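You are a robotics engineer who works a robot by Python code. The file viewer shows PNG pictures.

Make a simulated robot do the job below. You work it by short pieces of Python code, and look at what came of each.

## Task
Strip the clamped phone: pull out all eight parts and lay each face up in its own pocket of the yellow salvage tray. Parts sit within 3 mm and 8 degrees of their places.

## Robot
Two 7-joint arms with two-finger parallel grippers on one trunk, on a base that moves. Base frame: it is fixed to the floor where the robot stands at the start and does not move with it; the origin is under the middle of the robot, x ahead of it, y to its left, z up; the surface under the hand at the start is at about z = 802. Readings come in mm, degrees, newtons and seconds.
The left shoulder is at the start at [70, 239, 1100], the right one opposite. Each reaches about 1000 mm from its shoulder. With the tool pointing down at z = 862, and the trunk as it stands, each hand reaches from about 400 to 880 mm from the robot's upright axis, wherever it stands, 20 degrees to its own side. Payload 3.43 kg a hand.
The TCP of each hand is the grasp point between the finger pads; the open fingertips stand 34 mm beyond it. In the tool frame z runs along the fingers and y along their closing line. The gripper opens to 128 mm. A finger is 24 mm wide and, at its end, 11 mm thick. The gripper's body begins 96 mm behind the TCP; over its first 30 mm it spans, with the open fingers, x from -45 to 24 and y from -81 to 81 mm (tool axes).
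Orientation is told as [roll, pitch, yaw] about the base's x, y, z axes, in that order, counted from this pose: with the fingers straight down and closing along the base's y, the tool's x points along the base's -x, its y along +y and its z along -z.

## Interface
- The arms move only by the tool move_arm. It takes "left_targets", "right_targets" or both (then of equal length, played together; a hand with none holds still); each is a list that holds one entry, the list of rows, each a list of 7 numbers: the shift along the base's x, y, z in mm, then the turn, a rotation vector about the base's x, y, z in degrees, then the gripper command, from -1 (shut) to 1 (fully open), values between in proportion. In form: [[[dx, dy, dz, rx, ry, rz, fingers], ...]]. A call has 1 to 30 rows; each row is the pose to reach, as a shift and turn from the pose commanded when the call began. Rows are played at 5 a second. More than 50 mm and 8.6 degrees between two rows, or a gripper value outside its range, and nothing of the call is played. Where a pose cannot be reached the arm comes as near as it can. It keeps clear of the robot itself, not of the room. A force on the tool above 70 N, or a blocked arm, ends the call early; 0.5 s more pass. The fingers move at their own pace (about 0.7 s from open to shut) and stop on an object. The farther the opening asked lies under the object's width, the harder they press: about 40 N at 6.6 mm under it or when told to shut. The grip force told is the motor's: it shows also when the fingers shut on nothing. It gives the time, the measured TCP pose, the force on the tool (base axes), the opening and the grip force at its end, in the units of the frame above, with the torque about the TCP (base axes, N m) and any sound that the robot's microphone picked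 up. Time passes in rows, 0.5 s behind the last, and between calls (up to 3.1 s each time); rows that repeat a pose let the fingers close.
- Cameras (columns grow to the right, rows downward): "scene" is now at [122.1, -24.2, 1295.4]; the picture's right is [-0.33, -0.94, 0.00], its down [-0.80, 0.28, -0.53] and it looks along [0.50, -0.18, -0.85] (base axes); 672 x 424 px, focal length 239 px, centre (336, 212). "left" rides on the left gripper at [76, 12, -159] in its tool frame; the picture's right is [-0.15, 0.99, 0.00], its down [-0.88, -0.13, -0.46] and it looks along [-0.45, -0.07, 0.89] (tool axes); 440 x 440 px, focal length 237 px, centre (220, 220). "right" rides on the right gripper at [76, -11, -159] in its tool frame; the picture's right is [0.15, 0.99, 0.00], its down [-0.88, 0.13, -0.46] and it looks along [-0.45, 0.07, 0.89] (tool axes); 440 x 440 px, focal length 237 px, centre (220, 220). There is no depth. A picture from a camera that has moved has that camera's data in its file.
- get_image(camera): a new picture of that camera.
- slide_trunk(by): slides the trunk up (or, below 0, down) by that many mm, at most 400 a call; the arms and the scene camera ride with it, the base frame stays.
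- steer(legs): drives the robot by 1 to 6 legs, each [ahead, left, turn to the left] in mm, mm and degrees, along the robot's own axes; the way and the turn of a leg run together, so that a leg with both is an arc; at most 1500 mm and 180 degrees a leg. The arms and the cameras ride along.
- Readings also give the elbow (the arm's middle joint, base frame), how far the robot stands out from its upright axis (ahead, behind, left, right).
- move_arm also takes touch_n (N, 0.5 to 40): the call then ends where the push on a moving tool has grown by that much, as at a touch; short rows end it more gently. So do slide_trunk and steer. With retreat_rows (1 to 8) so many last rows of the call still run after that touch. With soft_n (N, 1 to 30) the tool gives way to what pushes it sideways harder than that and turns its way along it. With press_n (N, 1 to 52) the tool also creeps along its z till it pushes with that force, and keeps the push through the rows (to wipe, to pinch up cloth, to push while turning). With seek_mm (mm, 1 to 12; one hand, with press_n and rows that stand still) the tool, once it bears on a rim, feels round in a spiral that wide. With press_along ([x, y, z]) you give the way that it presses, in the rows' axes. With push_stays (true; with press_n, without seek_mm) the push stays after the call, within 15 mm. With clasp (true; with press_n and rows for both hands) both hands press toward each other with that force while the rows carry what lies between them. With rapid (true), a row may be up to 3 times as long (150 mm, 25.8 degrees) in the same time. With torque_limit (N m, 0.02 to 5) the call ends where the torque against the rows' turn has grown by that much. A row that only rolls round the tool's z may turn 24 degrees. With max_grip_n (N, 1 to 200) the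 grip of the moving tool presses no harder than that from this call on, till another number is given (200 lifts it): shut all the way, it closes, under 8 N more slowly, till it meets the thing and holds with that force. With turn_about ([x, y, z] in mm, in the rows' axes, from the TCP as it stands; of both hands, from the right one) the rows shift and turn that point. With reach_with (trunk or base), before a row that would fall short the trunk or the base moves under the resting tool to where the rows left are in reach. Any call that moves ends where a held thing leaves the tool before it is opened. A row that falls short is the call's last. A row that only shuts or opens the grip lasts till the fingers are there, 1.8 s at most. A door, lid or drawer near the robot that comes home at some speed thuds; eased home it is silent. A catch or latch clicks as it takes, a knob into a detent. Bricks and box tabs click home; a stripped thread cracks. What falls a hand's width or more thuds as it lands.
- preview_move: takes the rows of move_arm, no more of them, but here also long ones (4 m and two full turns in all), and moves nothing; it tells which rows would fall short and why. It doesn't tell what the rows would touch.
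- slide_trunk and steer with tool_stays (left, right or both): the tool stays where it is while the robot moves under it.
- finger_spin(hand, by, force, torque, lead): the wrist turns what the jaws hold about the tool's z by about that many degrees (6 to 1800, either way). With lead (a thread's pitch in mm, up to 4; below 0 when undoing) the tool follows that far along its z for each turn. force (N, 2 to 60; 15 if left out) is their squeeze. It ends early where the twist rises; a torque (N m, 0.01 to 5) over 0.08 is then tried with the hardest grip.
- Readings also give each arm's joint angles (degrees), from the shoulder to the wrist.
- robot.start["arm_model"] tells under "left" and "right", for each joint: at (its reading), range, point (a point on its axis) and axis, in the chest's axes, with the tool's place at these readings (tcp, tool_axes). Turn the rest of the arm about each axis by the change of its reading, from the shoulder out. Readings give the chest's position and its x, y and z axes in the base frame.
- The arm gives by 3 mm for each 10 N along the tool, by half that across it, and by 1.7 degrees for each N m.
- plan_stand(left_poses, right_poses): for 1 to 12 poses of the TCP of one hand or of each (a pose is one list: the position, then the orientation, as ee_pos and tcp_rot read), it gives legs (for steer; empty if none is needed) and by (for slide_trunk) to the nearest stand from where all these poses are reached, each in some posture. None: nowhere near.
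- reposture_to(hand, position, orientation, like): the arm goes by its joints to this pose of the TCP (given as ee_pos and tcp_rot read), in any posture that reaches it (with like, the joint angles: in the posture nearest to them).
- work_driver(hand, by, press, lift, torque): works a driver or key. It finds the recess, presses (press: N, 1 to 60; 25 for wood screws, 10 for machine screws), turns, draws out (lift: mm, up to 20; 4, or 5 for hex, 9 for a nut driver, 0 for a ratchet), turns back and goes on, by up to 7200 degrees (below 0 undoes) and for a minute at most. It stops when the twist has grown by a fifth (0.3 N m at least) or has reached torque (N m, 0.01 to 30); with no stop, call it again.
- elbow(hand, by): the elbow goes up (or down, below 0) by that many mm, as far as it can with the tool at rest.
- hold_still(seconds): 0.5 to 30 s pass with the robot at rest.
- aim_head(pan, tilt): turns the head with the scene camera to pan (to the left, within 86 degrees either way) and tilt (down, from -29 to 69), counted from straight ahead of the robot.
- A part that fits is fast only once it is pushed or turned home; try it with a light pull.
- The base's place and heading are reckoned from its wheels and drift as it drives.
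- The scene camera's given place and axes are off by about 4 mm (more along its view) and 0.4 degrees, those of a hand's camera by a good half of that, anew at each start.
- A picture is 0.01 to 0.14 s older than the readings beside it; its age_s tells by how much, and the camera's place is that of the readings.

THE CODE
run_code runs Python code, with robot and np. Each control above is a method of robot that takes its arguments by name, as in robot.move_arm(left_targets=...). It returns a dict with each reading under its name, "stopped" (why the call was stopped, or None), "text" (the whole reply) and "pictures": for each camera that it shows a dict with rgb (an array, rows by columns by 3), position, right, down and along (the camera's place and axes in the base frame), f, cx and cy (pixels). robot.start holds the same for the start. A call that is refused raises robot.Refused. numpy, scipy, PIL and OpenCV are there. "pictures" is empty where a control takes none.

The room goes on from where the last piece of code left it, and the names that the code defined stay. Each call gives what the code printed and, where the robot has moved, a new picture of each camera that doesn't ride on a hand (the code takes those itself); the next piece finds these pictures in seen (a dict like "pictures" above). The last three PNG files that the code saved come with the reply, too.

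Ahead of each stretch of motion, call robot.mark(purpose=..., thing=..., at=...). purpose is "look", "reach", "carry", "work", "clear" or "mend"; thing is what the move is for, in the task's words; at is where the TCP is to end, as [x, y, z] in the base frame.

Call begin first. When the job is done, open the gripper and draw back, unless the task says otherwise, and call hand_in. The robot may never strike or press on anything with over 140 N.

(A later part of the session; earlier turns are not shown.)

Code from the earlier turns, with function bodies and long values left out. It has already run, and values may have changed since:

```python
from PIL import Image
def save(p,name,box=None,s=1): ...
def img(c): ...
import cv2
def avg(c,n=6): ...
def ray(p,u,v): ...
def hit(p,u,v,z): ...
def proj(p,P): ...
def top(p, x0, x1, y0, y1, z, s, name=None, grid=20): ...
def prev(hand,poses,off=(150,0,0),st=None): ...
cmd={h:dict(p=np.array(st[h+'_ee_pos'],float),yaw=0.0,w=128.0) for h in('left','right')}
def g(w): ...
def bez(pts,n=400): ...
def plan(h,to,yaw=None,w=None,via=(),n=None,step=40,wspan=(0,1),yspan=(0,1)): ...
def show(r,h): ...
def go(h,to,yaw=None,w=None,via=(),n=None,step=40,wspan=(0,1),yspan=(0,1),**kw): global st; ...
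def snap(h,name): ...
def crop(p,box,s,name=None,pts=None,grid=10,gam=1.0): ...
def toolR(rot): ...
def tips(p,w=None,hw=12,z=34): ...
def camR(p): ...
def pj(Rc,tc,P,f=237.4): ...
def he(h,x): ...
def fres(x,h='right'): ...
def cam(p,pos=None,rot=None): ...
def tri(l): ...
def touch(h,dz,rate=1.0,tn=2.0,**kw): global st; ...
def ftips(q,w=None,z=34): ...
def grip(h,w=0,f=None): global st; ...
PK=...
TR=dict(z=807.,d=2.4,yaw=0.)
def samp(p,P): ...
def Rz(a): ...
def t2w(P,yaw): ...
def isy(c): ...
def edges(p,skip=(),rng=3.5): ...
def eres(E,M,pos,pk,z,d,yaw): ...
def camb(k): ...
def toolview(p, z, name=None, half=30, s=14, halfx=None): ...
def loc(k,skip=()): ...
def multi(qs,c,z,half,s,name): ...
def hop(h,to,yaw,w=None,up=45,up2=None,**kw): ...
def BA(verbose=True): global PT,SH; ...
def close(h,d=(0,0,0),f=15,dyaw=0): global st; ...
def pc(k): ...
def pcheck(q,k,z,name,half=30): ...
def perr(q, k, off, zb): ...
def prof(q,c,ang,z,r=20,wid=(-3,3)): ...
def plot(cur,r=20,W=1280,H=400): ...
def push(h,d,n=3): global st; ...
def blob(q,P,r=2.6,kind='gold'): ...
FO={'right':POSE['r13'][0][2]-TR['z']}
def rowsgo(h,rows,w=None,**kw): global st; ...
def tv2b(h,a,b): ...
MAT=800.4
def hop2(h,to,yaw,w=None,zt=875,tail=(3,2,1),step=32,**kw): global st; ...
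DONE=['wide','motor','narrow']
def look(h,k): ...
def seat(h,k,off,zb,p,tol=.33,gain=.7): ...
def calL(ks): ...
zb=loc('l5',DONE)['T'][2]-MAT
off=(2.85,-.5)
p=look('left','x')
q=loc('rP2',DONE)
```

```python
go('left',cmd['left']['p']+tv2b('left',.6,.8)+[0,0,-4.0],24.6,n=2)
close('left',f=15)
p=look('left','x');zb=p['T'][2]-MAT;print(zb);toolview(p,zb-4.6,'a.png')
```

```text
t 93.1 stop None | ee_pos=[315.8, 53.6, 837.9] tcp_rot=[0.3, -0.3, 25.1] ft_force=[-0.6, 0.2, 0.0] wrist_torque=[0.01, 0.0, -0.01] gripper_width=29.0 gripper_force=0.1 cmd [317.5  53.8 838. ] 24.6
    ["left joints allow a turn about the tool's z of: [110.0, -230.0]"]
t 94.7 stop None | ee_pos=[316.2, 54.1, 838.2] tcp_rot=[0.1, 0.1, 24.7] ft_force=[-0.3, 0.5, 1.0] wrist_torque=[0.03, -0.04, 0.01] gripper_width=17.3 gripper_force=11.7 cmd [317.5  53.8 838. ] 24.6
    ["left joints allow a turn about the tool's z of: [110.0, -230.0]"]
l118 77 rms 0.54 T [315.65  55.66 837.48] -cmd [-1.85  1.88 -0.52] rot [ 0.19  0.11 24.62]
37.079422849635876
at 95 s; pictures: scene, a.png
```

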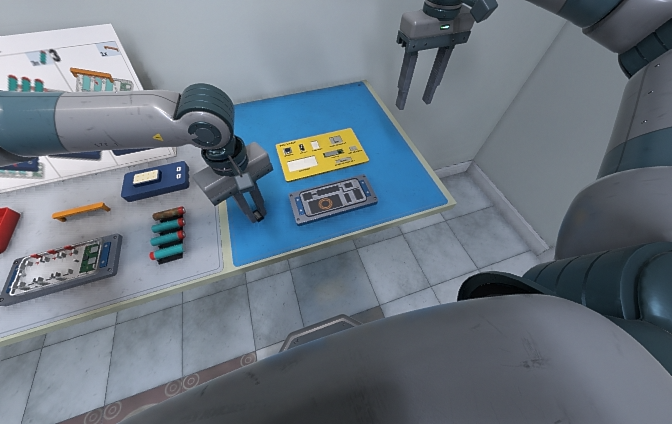

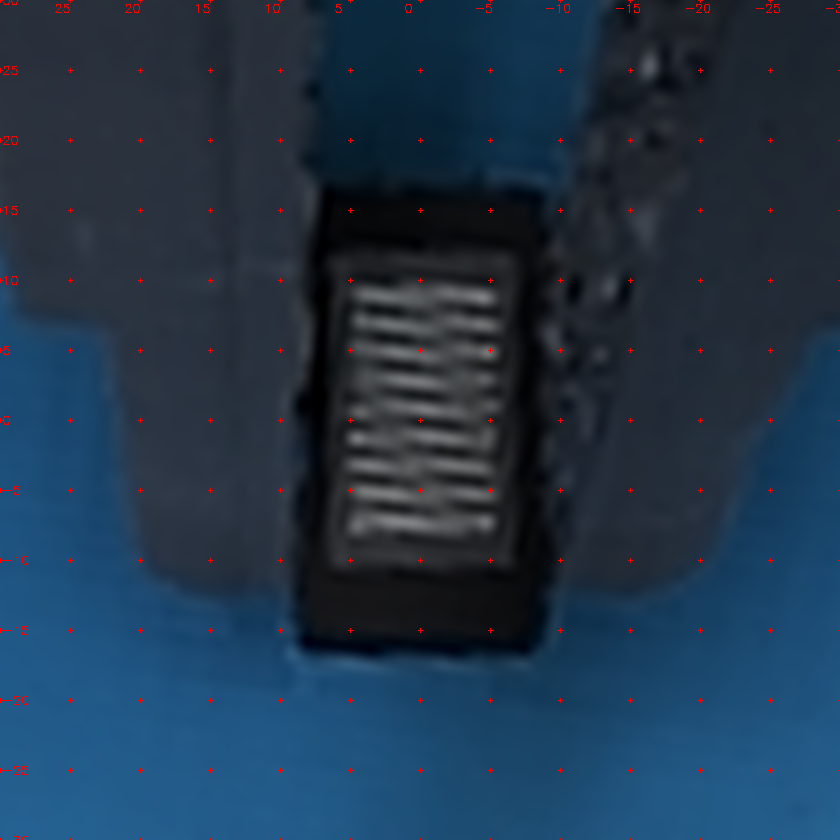

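```python
zb=37.35;c=pc('speaker');off=(.7,-.4);to=c-[off[0],off[1],0];to[2]=TR['z']+zb+3.8
robot.mark(purpose='carry',thing='speaker',at=[float(to[0]),float(to[1]),843.5])
hop2('left',to+[.7,-1.5,0],0.1,zt=885,tail=(3,2,1,.5))
p=look('left','speaker');e=perr(p,'speaker',off,zb);pcheck(p,'speaker',p['T'][2]-zb+4.6,'a.png');toolview(p,zb-4.6,'b.png')
```

```text
t 98.9 stop None | ee_pos=[502.9, -144.0, 847.5] tcp_rot=[0.0, 0.3, 0.0] ft_force=[0.4, -0.9, 0.8] wrist_torque=[0.0, 0.01, -0.02] gripper_width=17.3 gripper_force=11.7 cmd [ 504.4 -143.7  848. ] 0.1
    ["left joints allow a turn about the tool's z of: [60.0, -280.0]"]
l119 160 rms 0.53 T [ 503.8  -143.06  846.42] -cmd [-0.55  0.62 -1.61] rot [ 0.02  0.19 -0.01]
err [-0.02  0.87 -2.18]
pocket [ 504.35 -142.57  806.88] pocket-T [  0.55   0.48 -39.54]
at 99 s; pictures: scene, a.png, b.png
```

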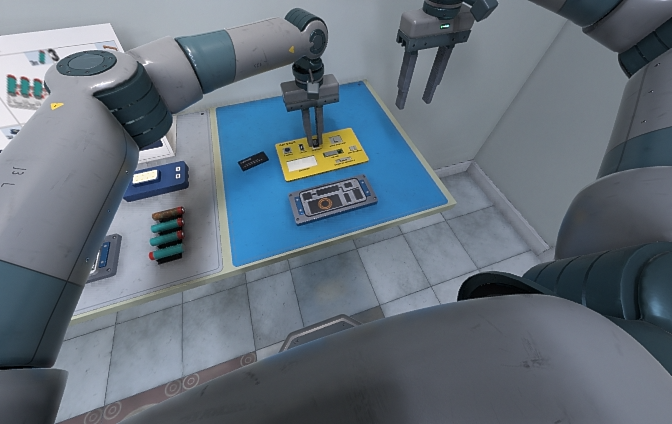

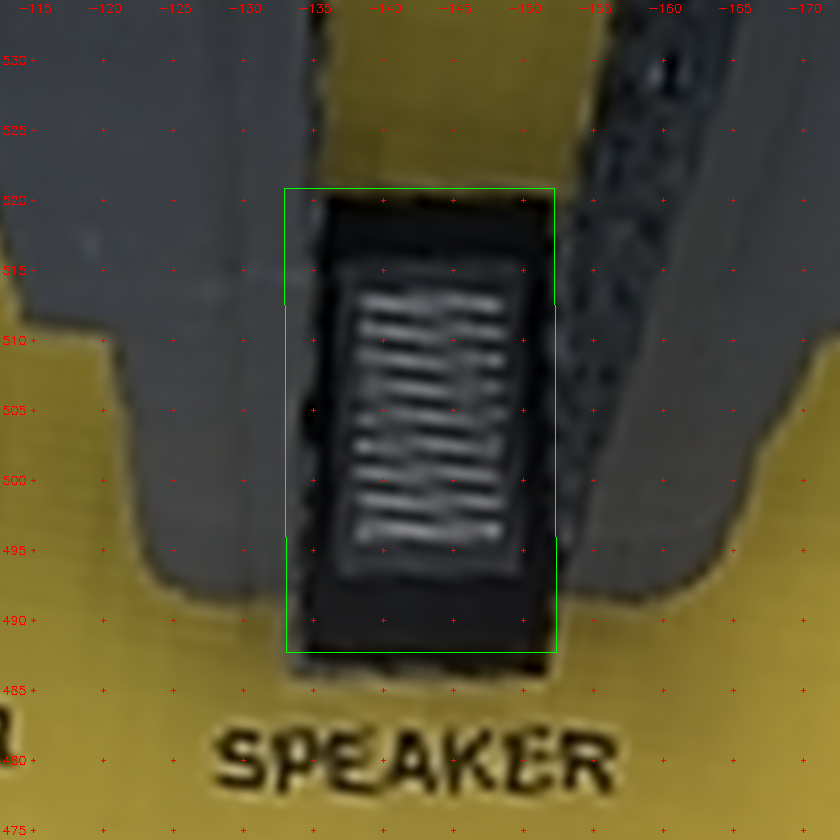

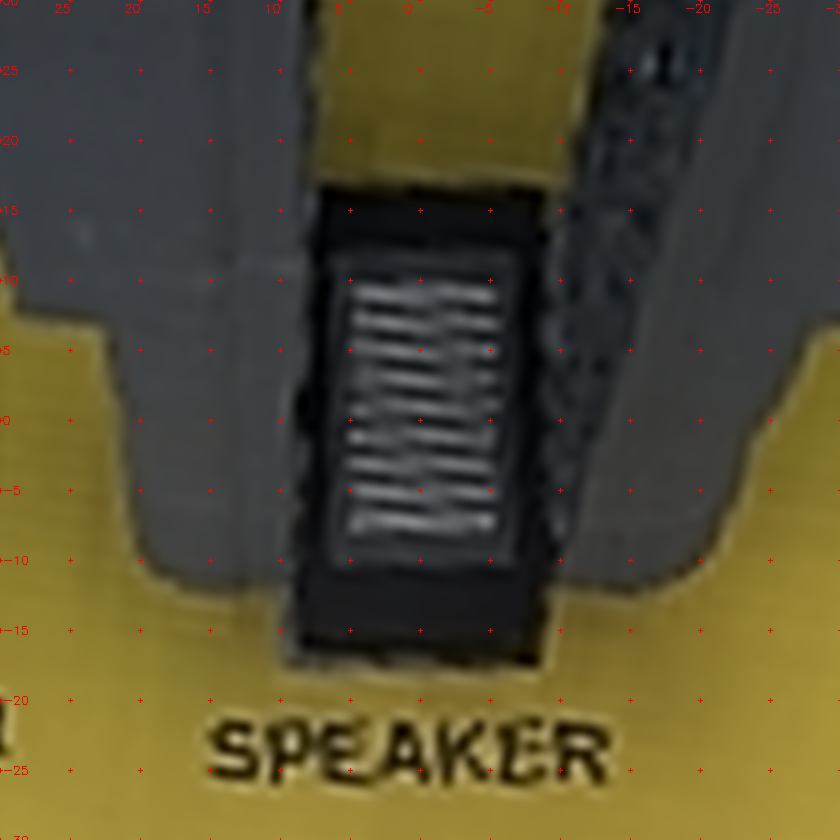

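```python
off=(.7,-.3)
p=seat('left','speaker',off,zb,p,tol=.45,gain=.45);pcheck(p,'speaker',p['T'][2]-zb+4.6,'a.png');toolview(p,zb-4.6,'b.png')
```

```text
err [-0.02  0.77 -2.18]
t 100.5 stop None | ee_pos=[503.4, -142.5, 845.8] tcp_rot=[-0.1, -0.1, -0.1] ft_force=[-0.7, 0.2, -0.6] wrist_torque=[-0.02, -0.01, 0.02] gripper_width=17.3 gripper_force=11.7 cmd [ 504.3 -143.3  846.7] 0.1
    ["left joints allow a turn about the tool's z of: [60.0, -280.0]"]
l120 160 rms 0.59 T [ 503.45 -142.    845.23] -cmd [-0.89  1.33 -1.52] rot [-0.08 -0.13  0.01]
err [ 0.12 -0.22 -1.  ]
t 101.5 stop None | ee_pos=[503.2, -142.8, 844.2] tcp_rot=[0.0, 0.0, -0.1] ft_force=[0.1, 0.3, -0.1] wrist_torque=[-0.01, 0.0, -0.03] gripper_width=17.3 gripper_force=11.5 cmd [ 504.4 -143.4  845. ] 0.1
    ["left joints allow a turn about the tool's z of: [60.0, -280.0]"]
l121 160 rms 0.57 T [ 503.41 -142.22  843.23] -cmd [-0.98  1.19 -1.73] rot [ 0.04 -0.02 -0.01]
err [ 0.23 -0.08  1.  ]
tips over tray 0.13300955482270638
pocket [ 504.35 -142.57  806.88] pocket-T [  0.95  -0.35 -36.35]
at 101 s; pictures: scene, a.png, b.png
```

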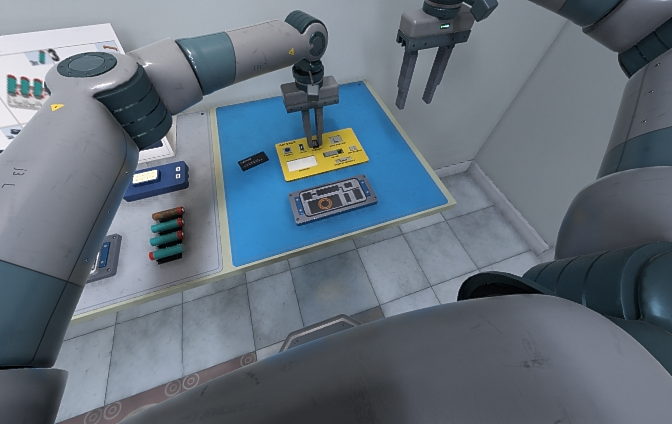

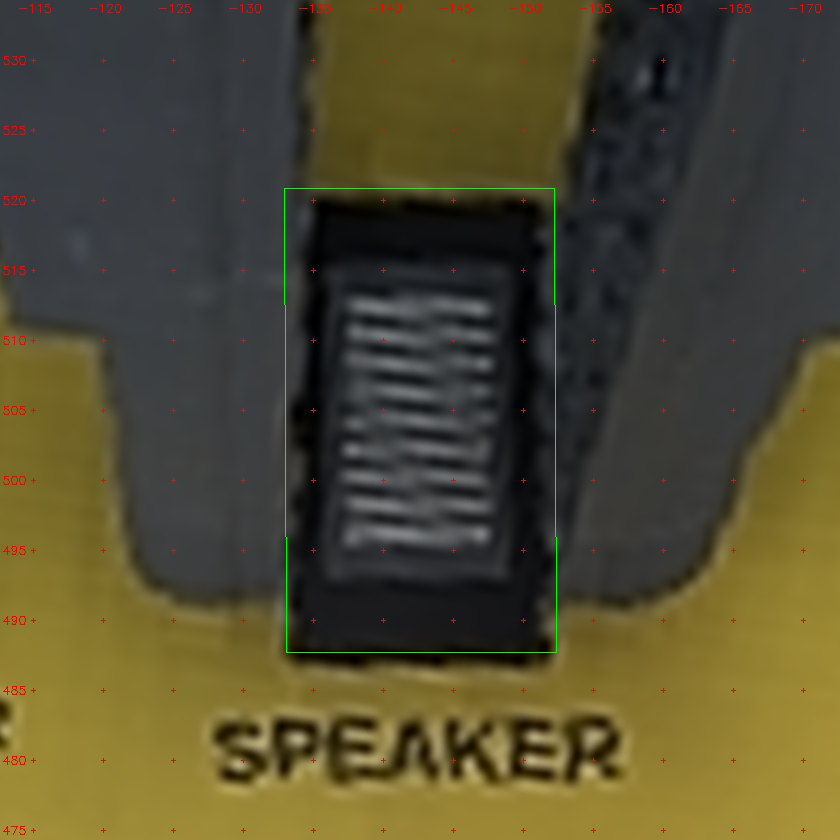

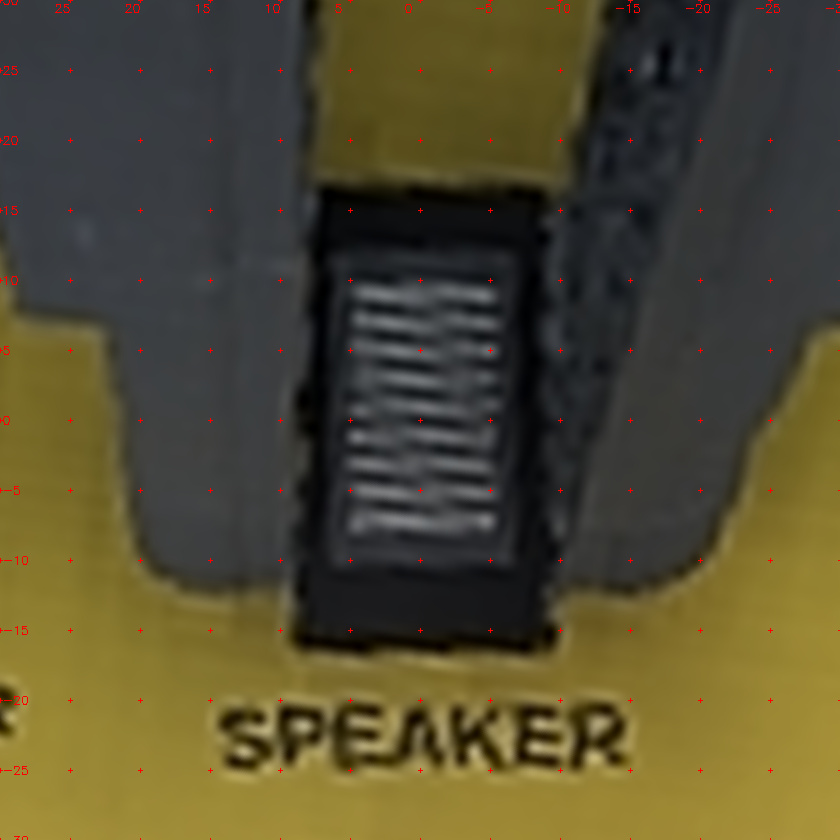

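```python
robot.mark(purpose='clear',thing='speaker',at=[504,-142,843.5])
grip('left',25)
p=look('left','speaker');pcheck(p,'speaker',TR['z']-TR['d']+4.6,'a.png');DONE.append('speaker')
robot.mark(purpose='reach',thing='battery',at=[499,38,838.5])
hop2('left',[499.7,36.5,843],14.9,93,zt=882,tail=(3,2,1))
p=look('left','x');toolview(p,p['T'][2]-805,'b.png',55,10,30);save(p,'c.png',None,2)
```

```text
t 102.0 stop None | ee_pos=[502.7, -143.0, 844.1] tcp_rot=[0.1, 0.1, -0.1] ft_force=[-0.4, 0.8, 0.6] wrist_torque=[0.04, 0.01, -0.02] gripper_width=25.2 gripper_force=0.1 cmd [ 504.4 -143.4  845. ] 0.1
    ["left joints allow a turn about the tool's z of: [60.0, -280.0]"]
l122 160 rms 0.61 T [ 503.03 -142.32  843.17] -cmd [-1.36  1.09 -1.8 ] rot [0.11 0.05 0.02]
pocket [ 504.35 -142.57  806.88] pocket-T [  1.32  -0.25 -36.29]
t 105.3 stop None | ee_pos=[498.5, 37.2, 843.1] tcp_rot=[0.0, 0.0, 14.6] ft_force=[-0.8, -0.5, 0.1] wrist_torque=[-0.01, -0.01, -0.03] gripper_width=93.0 gripper_force=0.0 cmd [499.7  36.5 843. ] 14.9
    ["left joints allow a turn about the tool's z of: [70.0, -270.0]"]
l123 105 rms 0.61 T [499.07  38.58 842.62] -cmd [-0.63  2.08 -0.38] rot [ 0.05  0.02 14.69]
at 105 s; pictures: scene, a.png, b.png, c.png
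```

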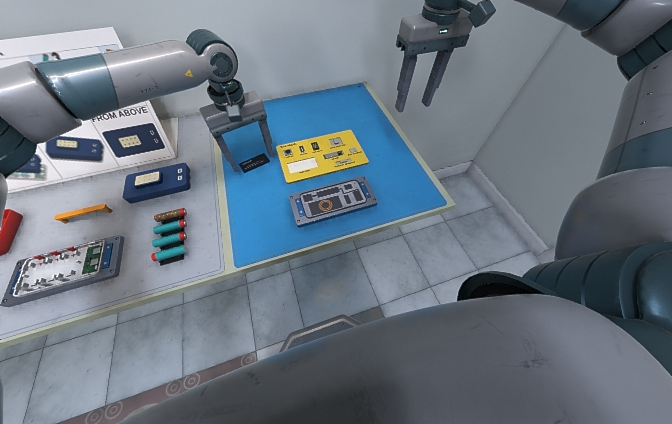

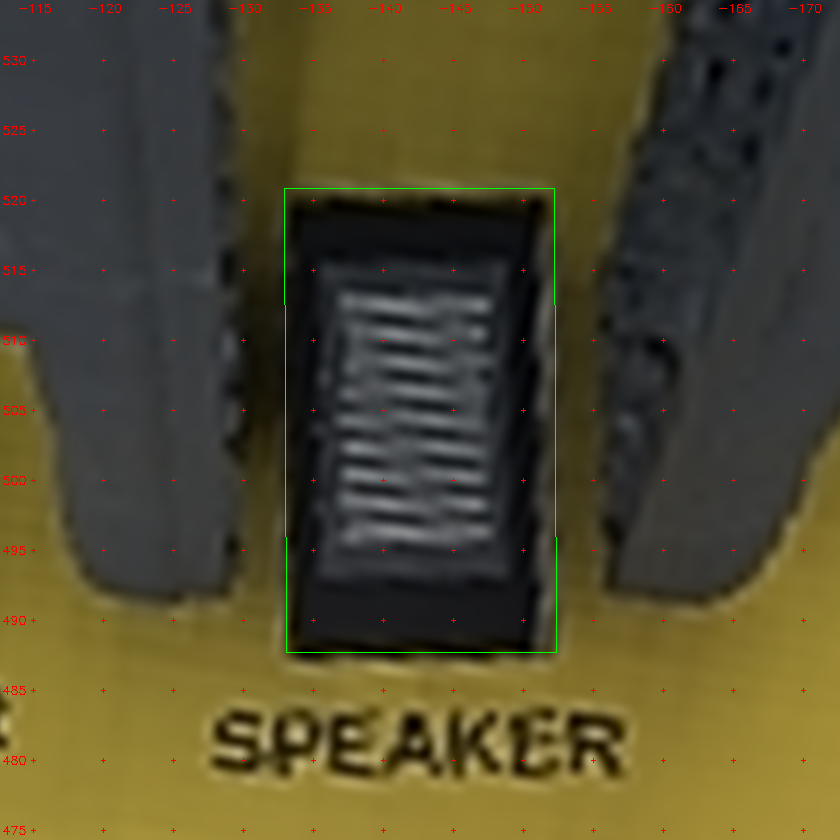

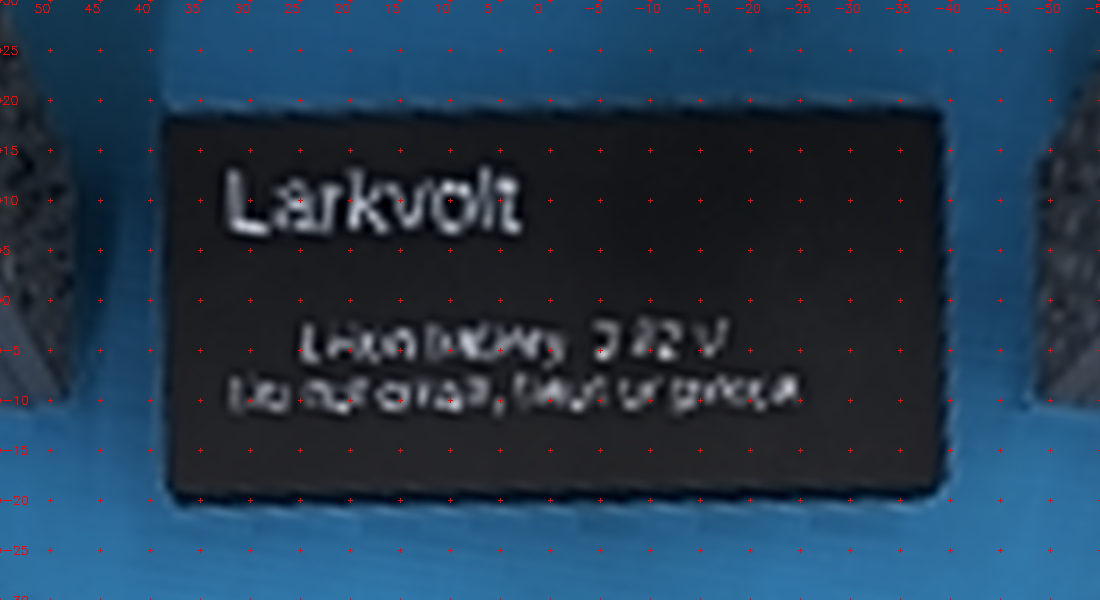

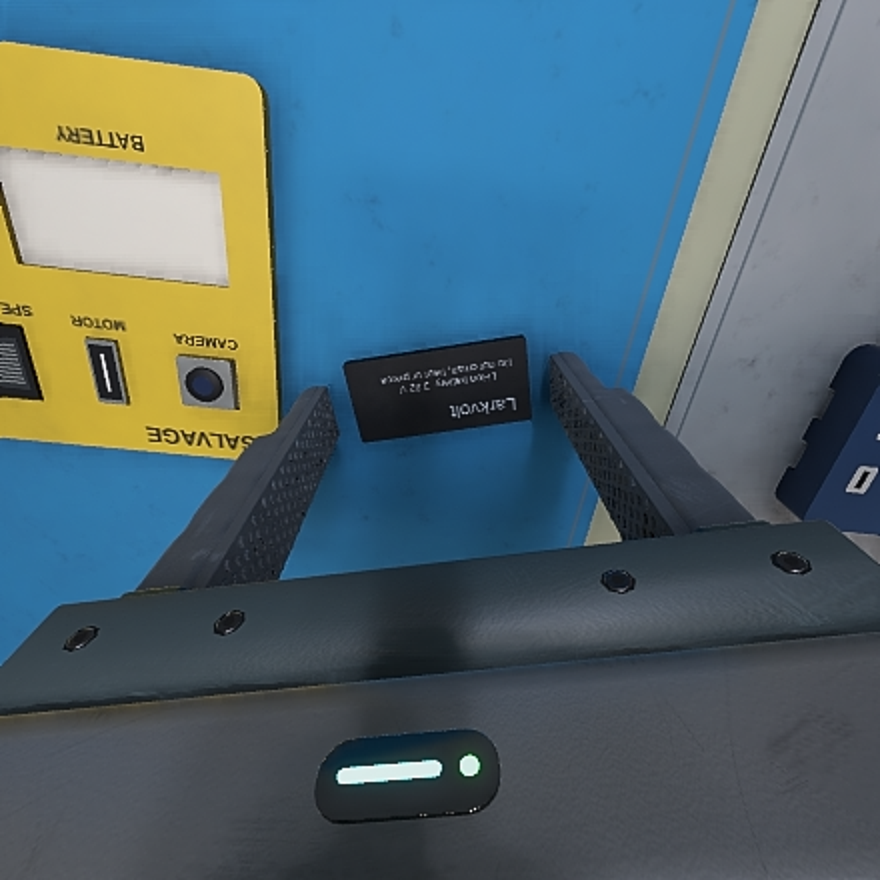

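```python
go('left',cmd['left']['p']+[0,0,-4.2],15.4,n=2)
close('left',f=11)
p=look('left','x');zb=p['T'][2]-MAT;print(zb);toolview(p,zb-4.6,'a.png',55,10,30)
def batt(p,zb):
    out={}
    def ed(z,pts,n):
        q=toolview(p,z);r=[]
        for P in pts:
            s=np.linspace(-3,3,61);c=samp(q,np.array([P[0],P[1],-z])+s[:,None]*np.array([n[0],n[1],0])).max(1)
            lev=(c[:8].mean()+c[-8:].mean())/2;i=np.where((c[:-1]<lev)&(c[1:]>=lev))[0]
            r.append(s[i[0]]+.1*(lev-c[i[0]])/(c[i[0]+1]-c[i[0]]) if len(i) else np.nan)
        return np.array(r)
    ys=np.linspace(-33,33,23)
    for nm,z,x,sg in(('far',zb-4.6,19,1),('near',zb,-19,-1)):
        r=x+sg*ed(z,[(x,y) for y in ys],(sg,0));ok=np.isfinite(r);a=np.polyfit(ys[ok],r[ok],1);out[nm]=(round(a[1],2),round(-np.degrees(a[0]),2))
    for nm,y,sg in(('l',38.6,1),('r',-39.4,-1)):
        out[nm]=round(float(np.nanmean(y+sg*ed(zb-4.6,[(x,y) for x in(-17,-16,-15,-14)],(0,sg)))),2)
    print(out);return out
batt(p,zb)
```

```text
t 106.4 stop None | ee_pos=[498.6, 36.9, 838.1] tcp_rot=[0.3, -0.1, 15.3] ft_force=[-0.6, 0.4, -0.1] wrist_torque=[-0.02, 0.0, 0.03] gripper_width=93.0 gripper_force=0.0 cmd [499.7  36.5 838.8] 15.4
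    ["left joints allow a turn about the tool's z of: [70.0, -270.0]"]
t 108.1 stop None | ee_pos=[498.6, 36.3, 838.4] tcp_rot=[0.4, 0.2, 15.5] ft_force=[-0.3, -1.5, 0.0] wrist_torque=[-0.01, 0.04, 0.0] gripper_width=77.3 gripper_force=8.7 cmd [499.7  36.5 838.8] 15.4
    ["left joints allow a turn about the tool's z of: [70.0, -270.0]"]
l124 100 rms 0.63 T [498.69  37.48 837.83] -cmd [-1.01  0.98 -0.97] rot [ 0.46  0.21 15.56]
37.43043855375595
{'far': (np.float64(19.84), np.float64(-0.01)), 'near': (np.float64(-18.48), np.float64(0.01)), 'l': 39.09, 'r': -39.43}
at 108 s; pictures: scene, a.png
```

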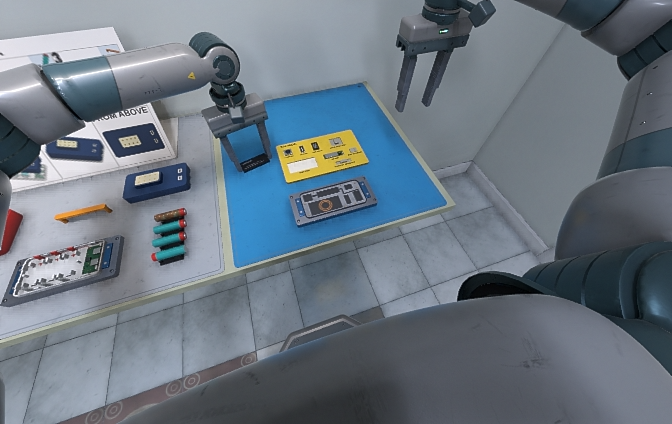

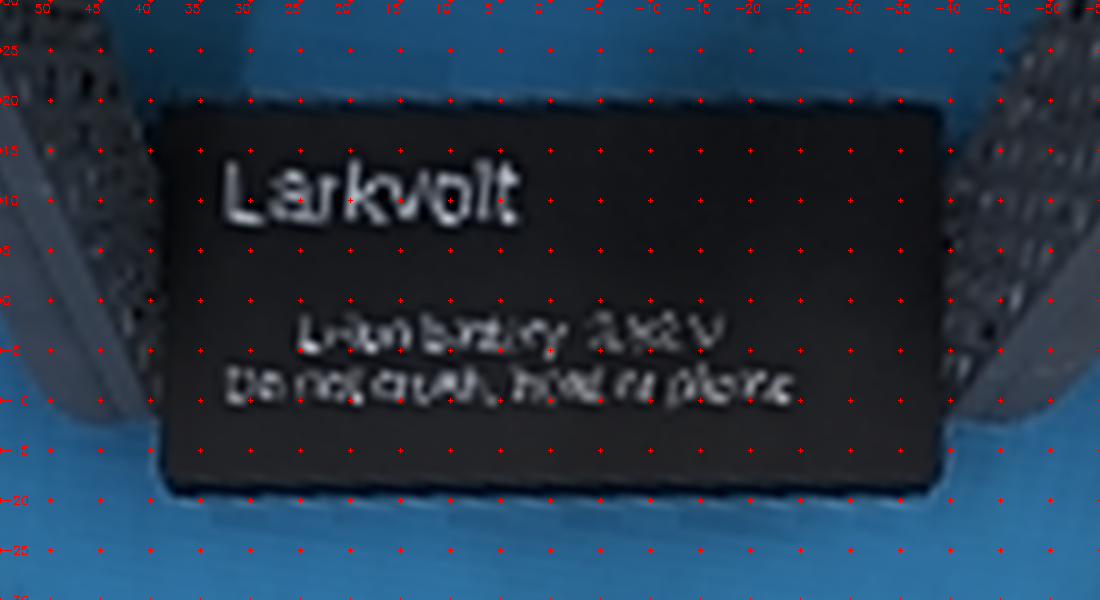

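```python
c=pc('battery');off=(.68,-.2);to=c-[off[0],off[1],0];to[2]=TR['z']+zb+3.8
robot.mark(purpose='carry',thing='battery',at=[float(to[0]),float(to[1]),843.5])
hop2('left',to+[.8,-1.2,0],0.25,zt=880,tail=(3,2,1,.5),step=28)
p=look('left','battery');e=perr(p,'battery',off,zb);pcheck(p,'battery',p['T'][2]-zb+4.6,'a.png',50);toolview(p,zb-4.6,'b.png',55,10,30);batt(p,zb)
```

```text
t 111.1 stop None | ee_pos=[442.8, -90.2, 848.2] tcp_rot=[0.0, -0.1, 0.1] ft_force=[-0.3, -0.3, 0.4] wrist_torque=[0.0, 0.04, 0.01] gripper_width=77.3 gripper_force=9.1 cmd [444.3 -89.7 848.1] 0.2
    ["left joints allow a turn about the tool's z of: [70.0, -270.0]"]
l125 54 rms 0.36 T [443.5  -89.28 847.12] -cmd [-0.85  0.38 -0.99] rot [ 0.   -0.12  0.2 ]
err [-0.02  0.81 -2.81]
pocket [444.23 -88.66 806.88] pocket-T [  0.73   0.62 -40.24]
{'far': (np.float64(19.86), np.float64(-0.04)), 'near': (np.float64(-19.34), np.float64(-0.35)), 'l': 39.27, 'r': -39.42}
at 111 s; pictures: scene, a.png, b.png
```

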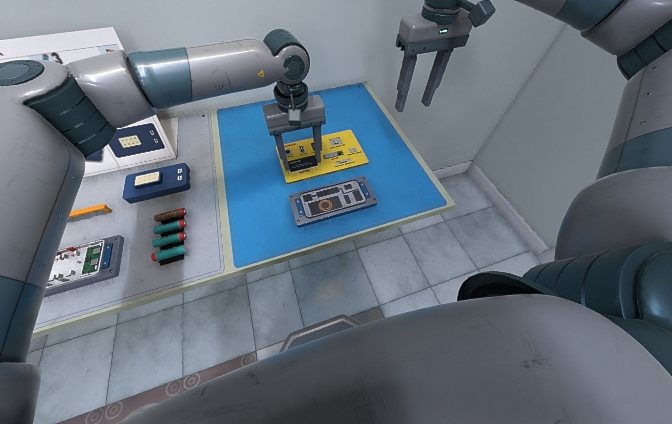

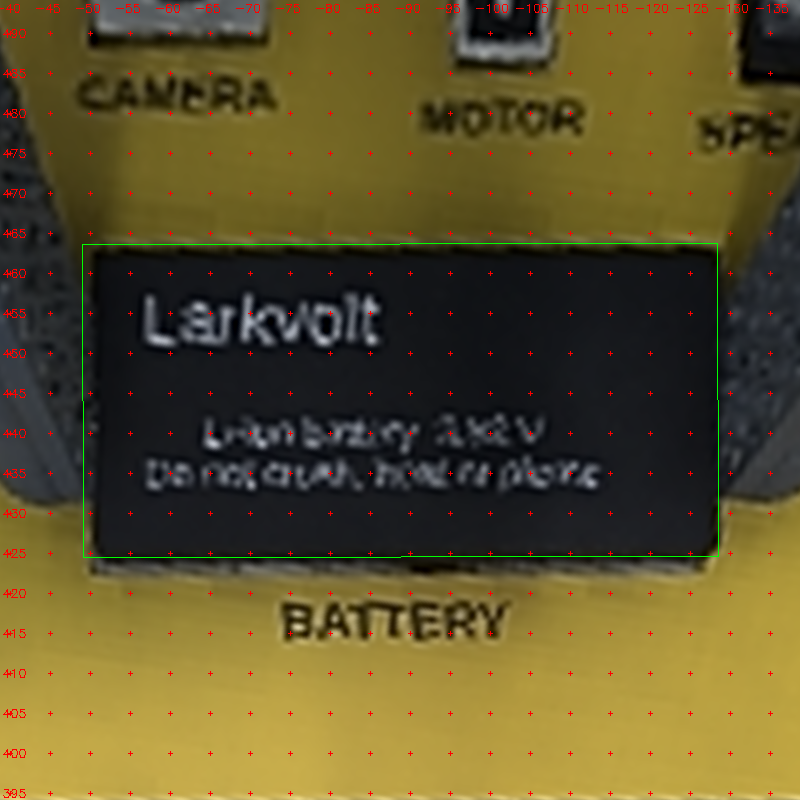

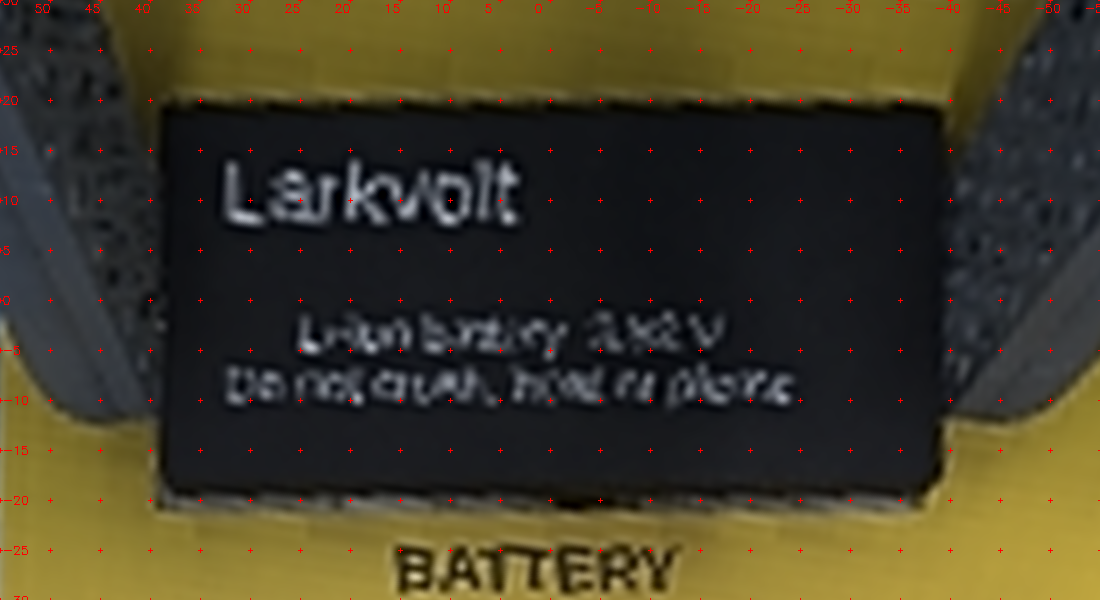

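```python
off=(.75,-.1)
p=seat('left','battery',off,zb,p,tol=.42,gain=.45);pcheck(p,'battery',p['T'][2]-zb+4.6,'a.png',50);toolview(p,zb-4.6,'b.png',55,10,30);batt(p,zb)
```

```text
err [-0.09  0.71 -2.81]
t 111.9 stop None | ee_pos=[443.0, -90.7, 845.6] tcp_rot=[0.0, -0.1, 0.1] ft_force=[0.4, 0.2, -0.6] wrist_torque=[-0.01, -0.01, 0.02] gripper_width=77.3 gripper_force=9.2 cmd [444.3 -89.3 846.2] 0.2
    ["left joints allow a turn about the tool's z of: [70.0, -270.0]"]
l126 53 rms 0.33 T [443.12 -89.25 845.06] -cmd [-1.19  0.09 -1.14] rot [ 0.06 -0.1   0.23]
err [ 0.3   0.64 -0.75]
t 112.3 stop None | ee_pos=[443.3, -90.6, 845.5] tcp_rot=[0.0, -0.1, 0.1] ft_force=[-0.1, -0.3, -0.3] wrist_torque=[-0.03, 0.02, 0.02] gripper_width=77.3 gripper_force=8.1 cmd [444.4 -89.1 846.2] 0.2
    ["left joints allow a turn about the tool's z of: [70.0, -270.0]"]
l127 53 rms 0.32 T [443.33 -89.15 844.95] -cmd [-1.11 -0.1  -1.25] rot [ 0.07 -0.09  0.21]
err [ 0.09  0.54 -0.64]
t 113.1 stop None | ee_pos=[442.9, -90.6, 846.1] tcp_rot=[0.0, -0.1, 0.1] ft_force=[0.6, 0.9, -0.1] wrist_torque=[-0.02, -0.02, -0.04] gripper_width=77.3 gripper_force=9.2 cmd [444.5 -88.8 846.2] 0.2
    ["left joints allow a turn about the tool's z of: [70.0, -270.0]"]
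l128 54 rms 0.41 T [443.03 -88.27 845.59] -cmd [-1.45  0.54 -0.61] rot [ 0.06 -0.12  0.22]
err [ 0.37 -0.34 -1.28]
t 113.6 stop None | ee_pos=[442.8, -87.8, 844.1] tcp_rot=[0.0, -0.1, 0.1] ft_force=[0.5, 0.8, -0.6] wrist_torque=[-0.02, 0.02, 0.02] gripper_width=77.3 gripper_force=8.8 cmd [444.6 -88.9 844.1] 0.2
    ["left joints allow a turn about the tool's z of: [70.0, -270.0]"]
l129 54 rms 0.35 T [443.35 -87.82 843.44] -cmd [-1.28  1.12 -0.62] rot [ 0.05 -0.13  0.21]
err [ 0.04 -0.77  0.87]
tips over tray 0.3438227457163521
pocket [444.23 -88.66 806.88] pocket-T [  0.88  -0.84 -36.56]
{'far': (np.float64(19.83), np.float64(-0.03)), 'near': (np.float64(-18.5), np.float64(-0.04)), 'l': 39.14, 'r': -39.5}
at 114 s; pictures: scene, a.png, b.png
```

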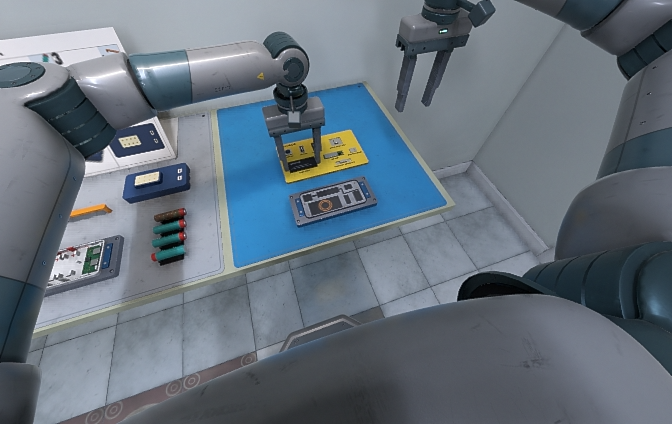

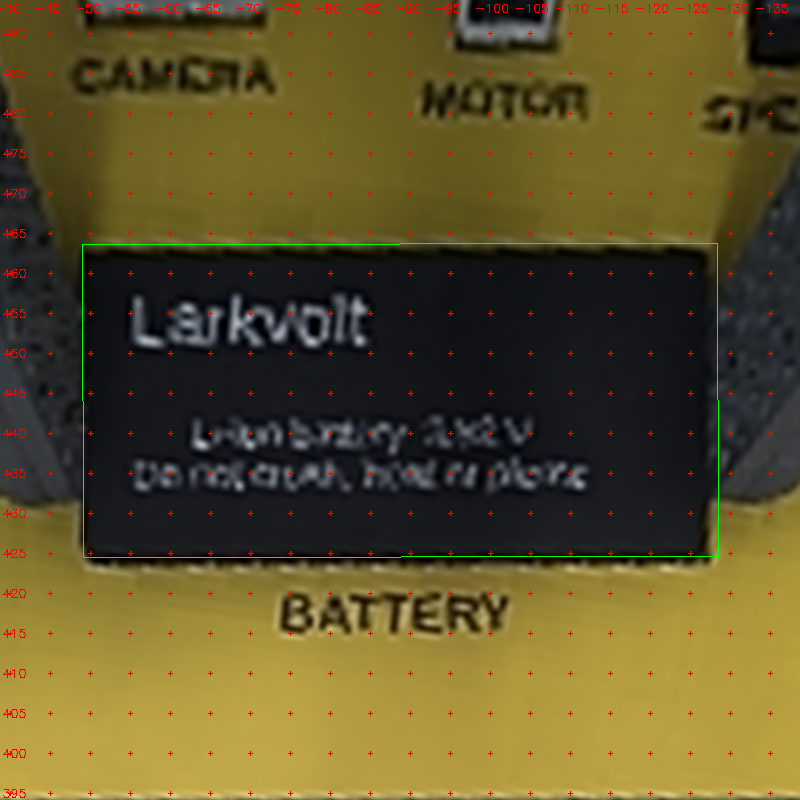

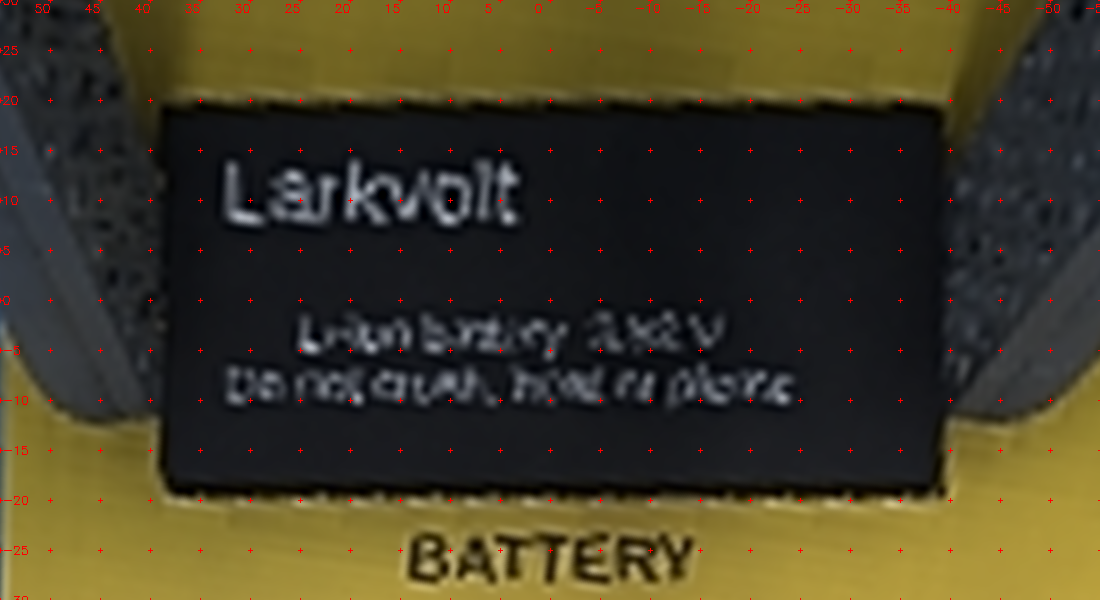

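```python
robot.mark(purpose='clear',thing='battery',at=[444,-89,843.5])
rowsgo('left',[[0,-.4,0,0],[0,-.4,0,86]])
p=look('left','battery');pcheck(p,'battery',TR['z']-TR['d']+4.6,'a.png',50);toolview(p,zb-4.6,'b.png',55,10,30);batt(p,p['T'][2]-TR['z']+TR['d'])
```

```text
t 114.2 stop None | ee_pos=[443.0, -88.3, 844.0] tcp_rot=[0.1, 0.0, 0.1] ft_force=[0.6, 0.4, 1.0] wrist_torque=[-0.05, 0.03, 0.01] gripper_width=86.4 gripper_force=0.0 cmd [444.6 -89.3 844.1] 0.2
    ["left joints allow a turn about the tool's z of: [70.0, -270.0]"]
l130 55 rms 0.28 T [443.56 -88.45 843.35] -cmd [-1.07  0.89 -0.72] rot [0.13 0.01 0.2 ]
pocket [444.23 -88.66 806.88] pocket-T [  0.67  -0.21 -36.47]
{'far': (np.float64(19.46), np.float64(-0.22)), 'near': (np.float64(-18.18), np.float64(-0.09)), 'l': 39.48, 'r': -39.45}
at 114 s; pictures: scene, a.png, b.png
```

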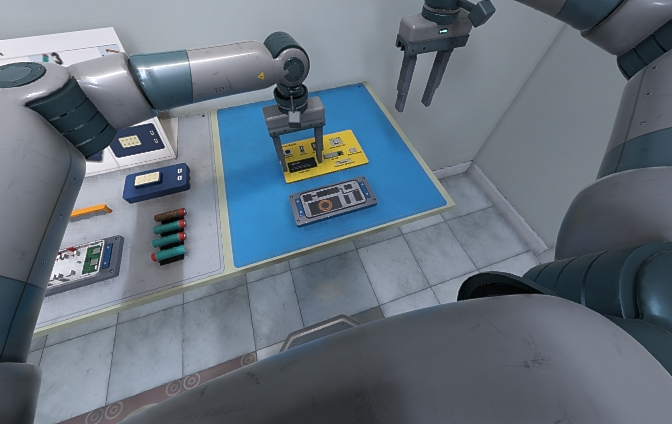

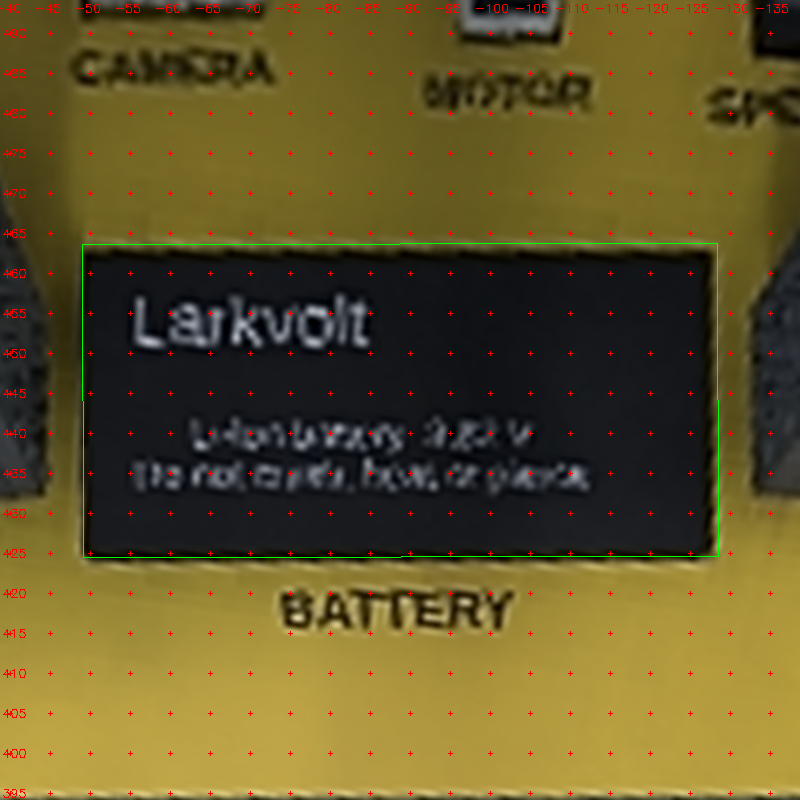

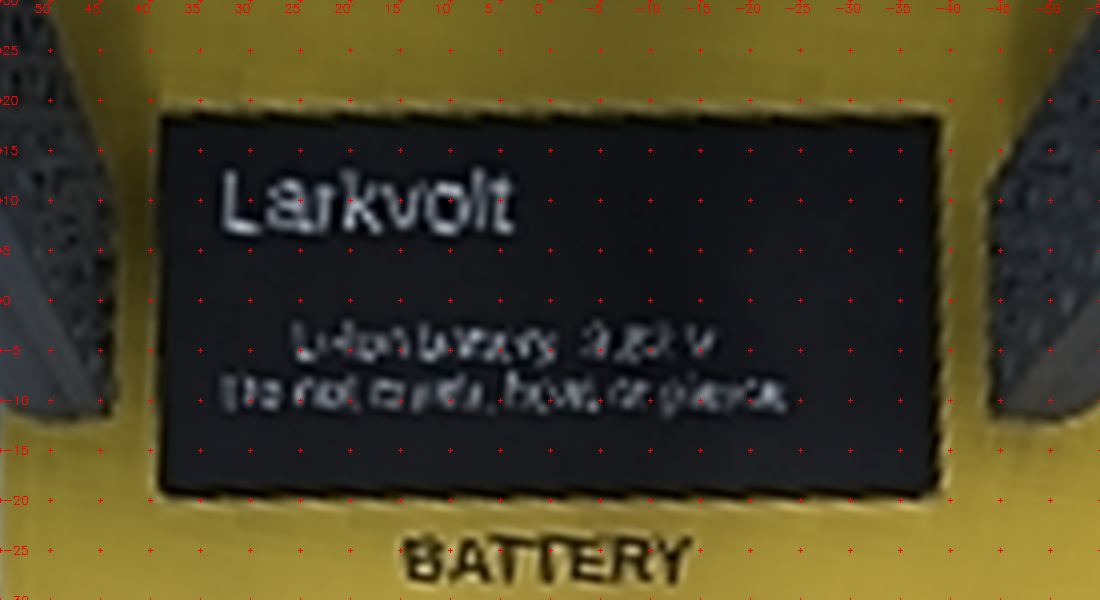

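```python
DONE.append('battery');c=cmd['left']['p']
robot.mark(purpose='clear',thing='battery',at=[490,10,975])
go('left',[490,10,975],0,100,via=[c+[0,0,55],c+[0,0,100]],wspan=(.3,.9))
snap('left','lF');p=loc('lF',DONE);snap('right','rF');q=loc('rF',DONE)
def final(q,name):
    s=4.6;top(q,380,550,-280,-25,807.9,s,name,50);im=np.array(Image.open(name))
    for k,(cx,cy,lx,ly) in PK.items():
        P=t2w([[cx+a*lx/2,cy+b*ly/2,0] for a,b in((1,1),(1,-1),(-1,-1),(-1,1))],TR['yaw'])
        for u in np.round(np.c_[(-25-P[:,1])*s,(550-P[:,0])*s]).astype(int): cv2.circle(im,tuple(int(x) for x in u),2,(0,255,0),-1)
    Image.fromarray(im).save(name)
final(p,'a.png');final(q,'b.png');crop(avg('scene'),(220,100,420,250),6,'c.png',grid=100)
```

```text
t 116.5 stop None | ee_pos=[487.0, 10.0, 975.4] tcp_rot=[0.0, 0.0, 0.0] ft_force=[0.1, -0.7, 0.0] wrist_torque=[-0.01, 0.02, -0.01] gripper_width=99.5 gripper_force=0.1 cmd [490.  10. 975.] 0
    ["left joints allow a turn about the tool's z of: [60.0, -310.0]"]
lF 83 rms 0.29 T [488.49  10.85 975.28] -cmd [-1.51  0.85  0.28] rot [ 0.02 -0.01  0.07]
rF 70 rms 0.23 T [ 410.11 -369.02  984.37] -cmd [ 0.11  0.98 -0.63] rot [ 0.05  0.43 -0.02]
at 116 s; pictures: scene, a.png, b.png, c.png
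```

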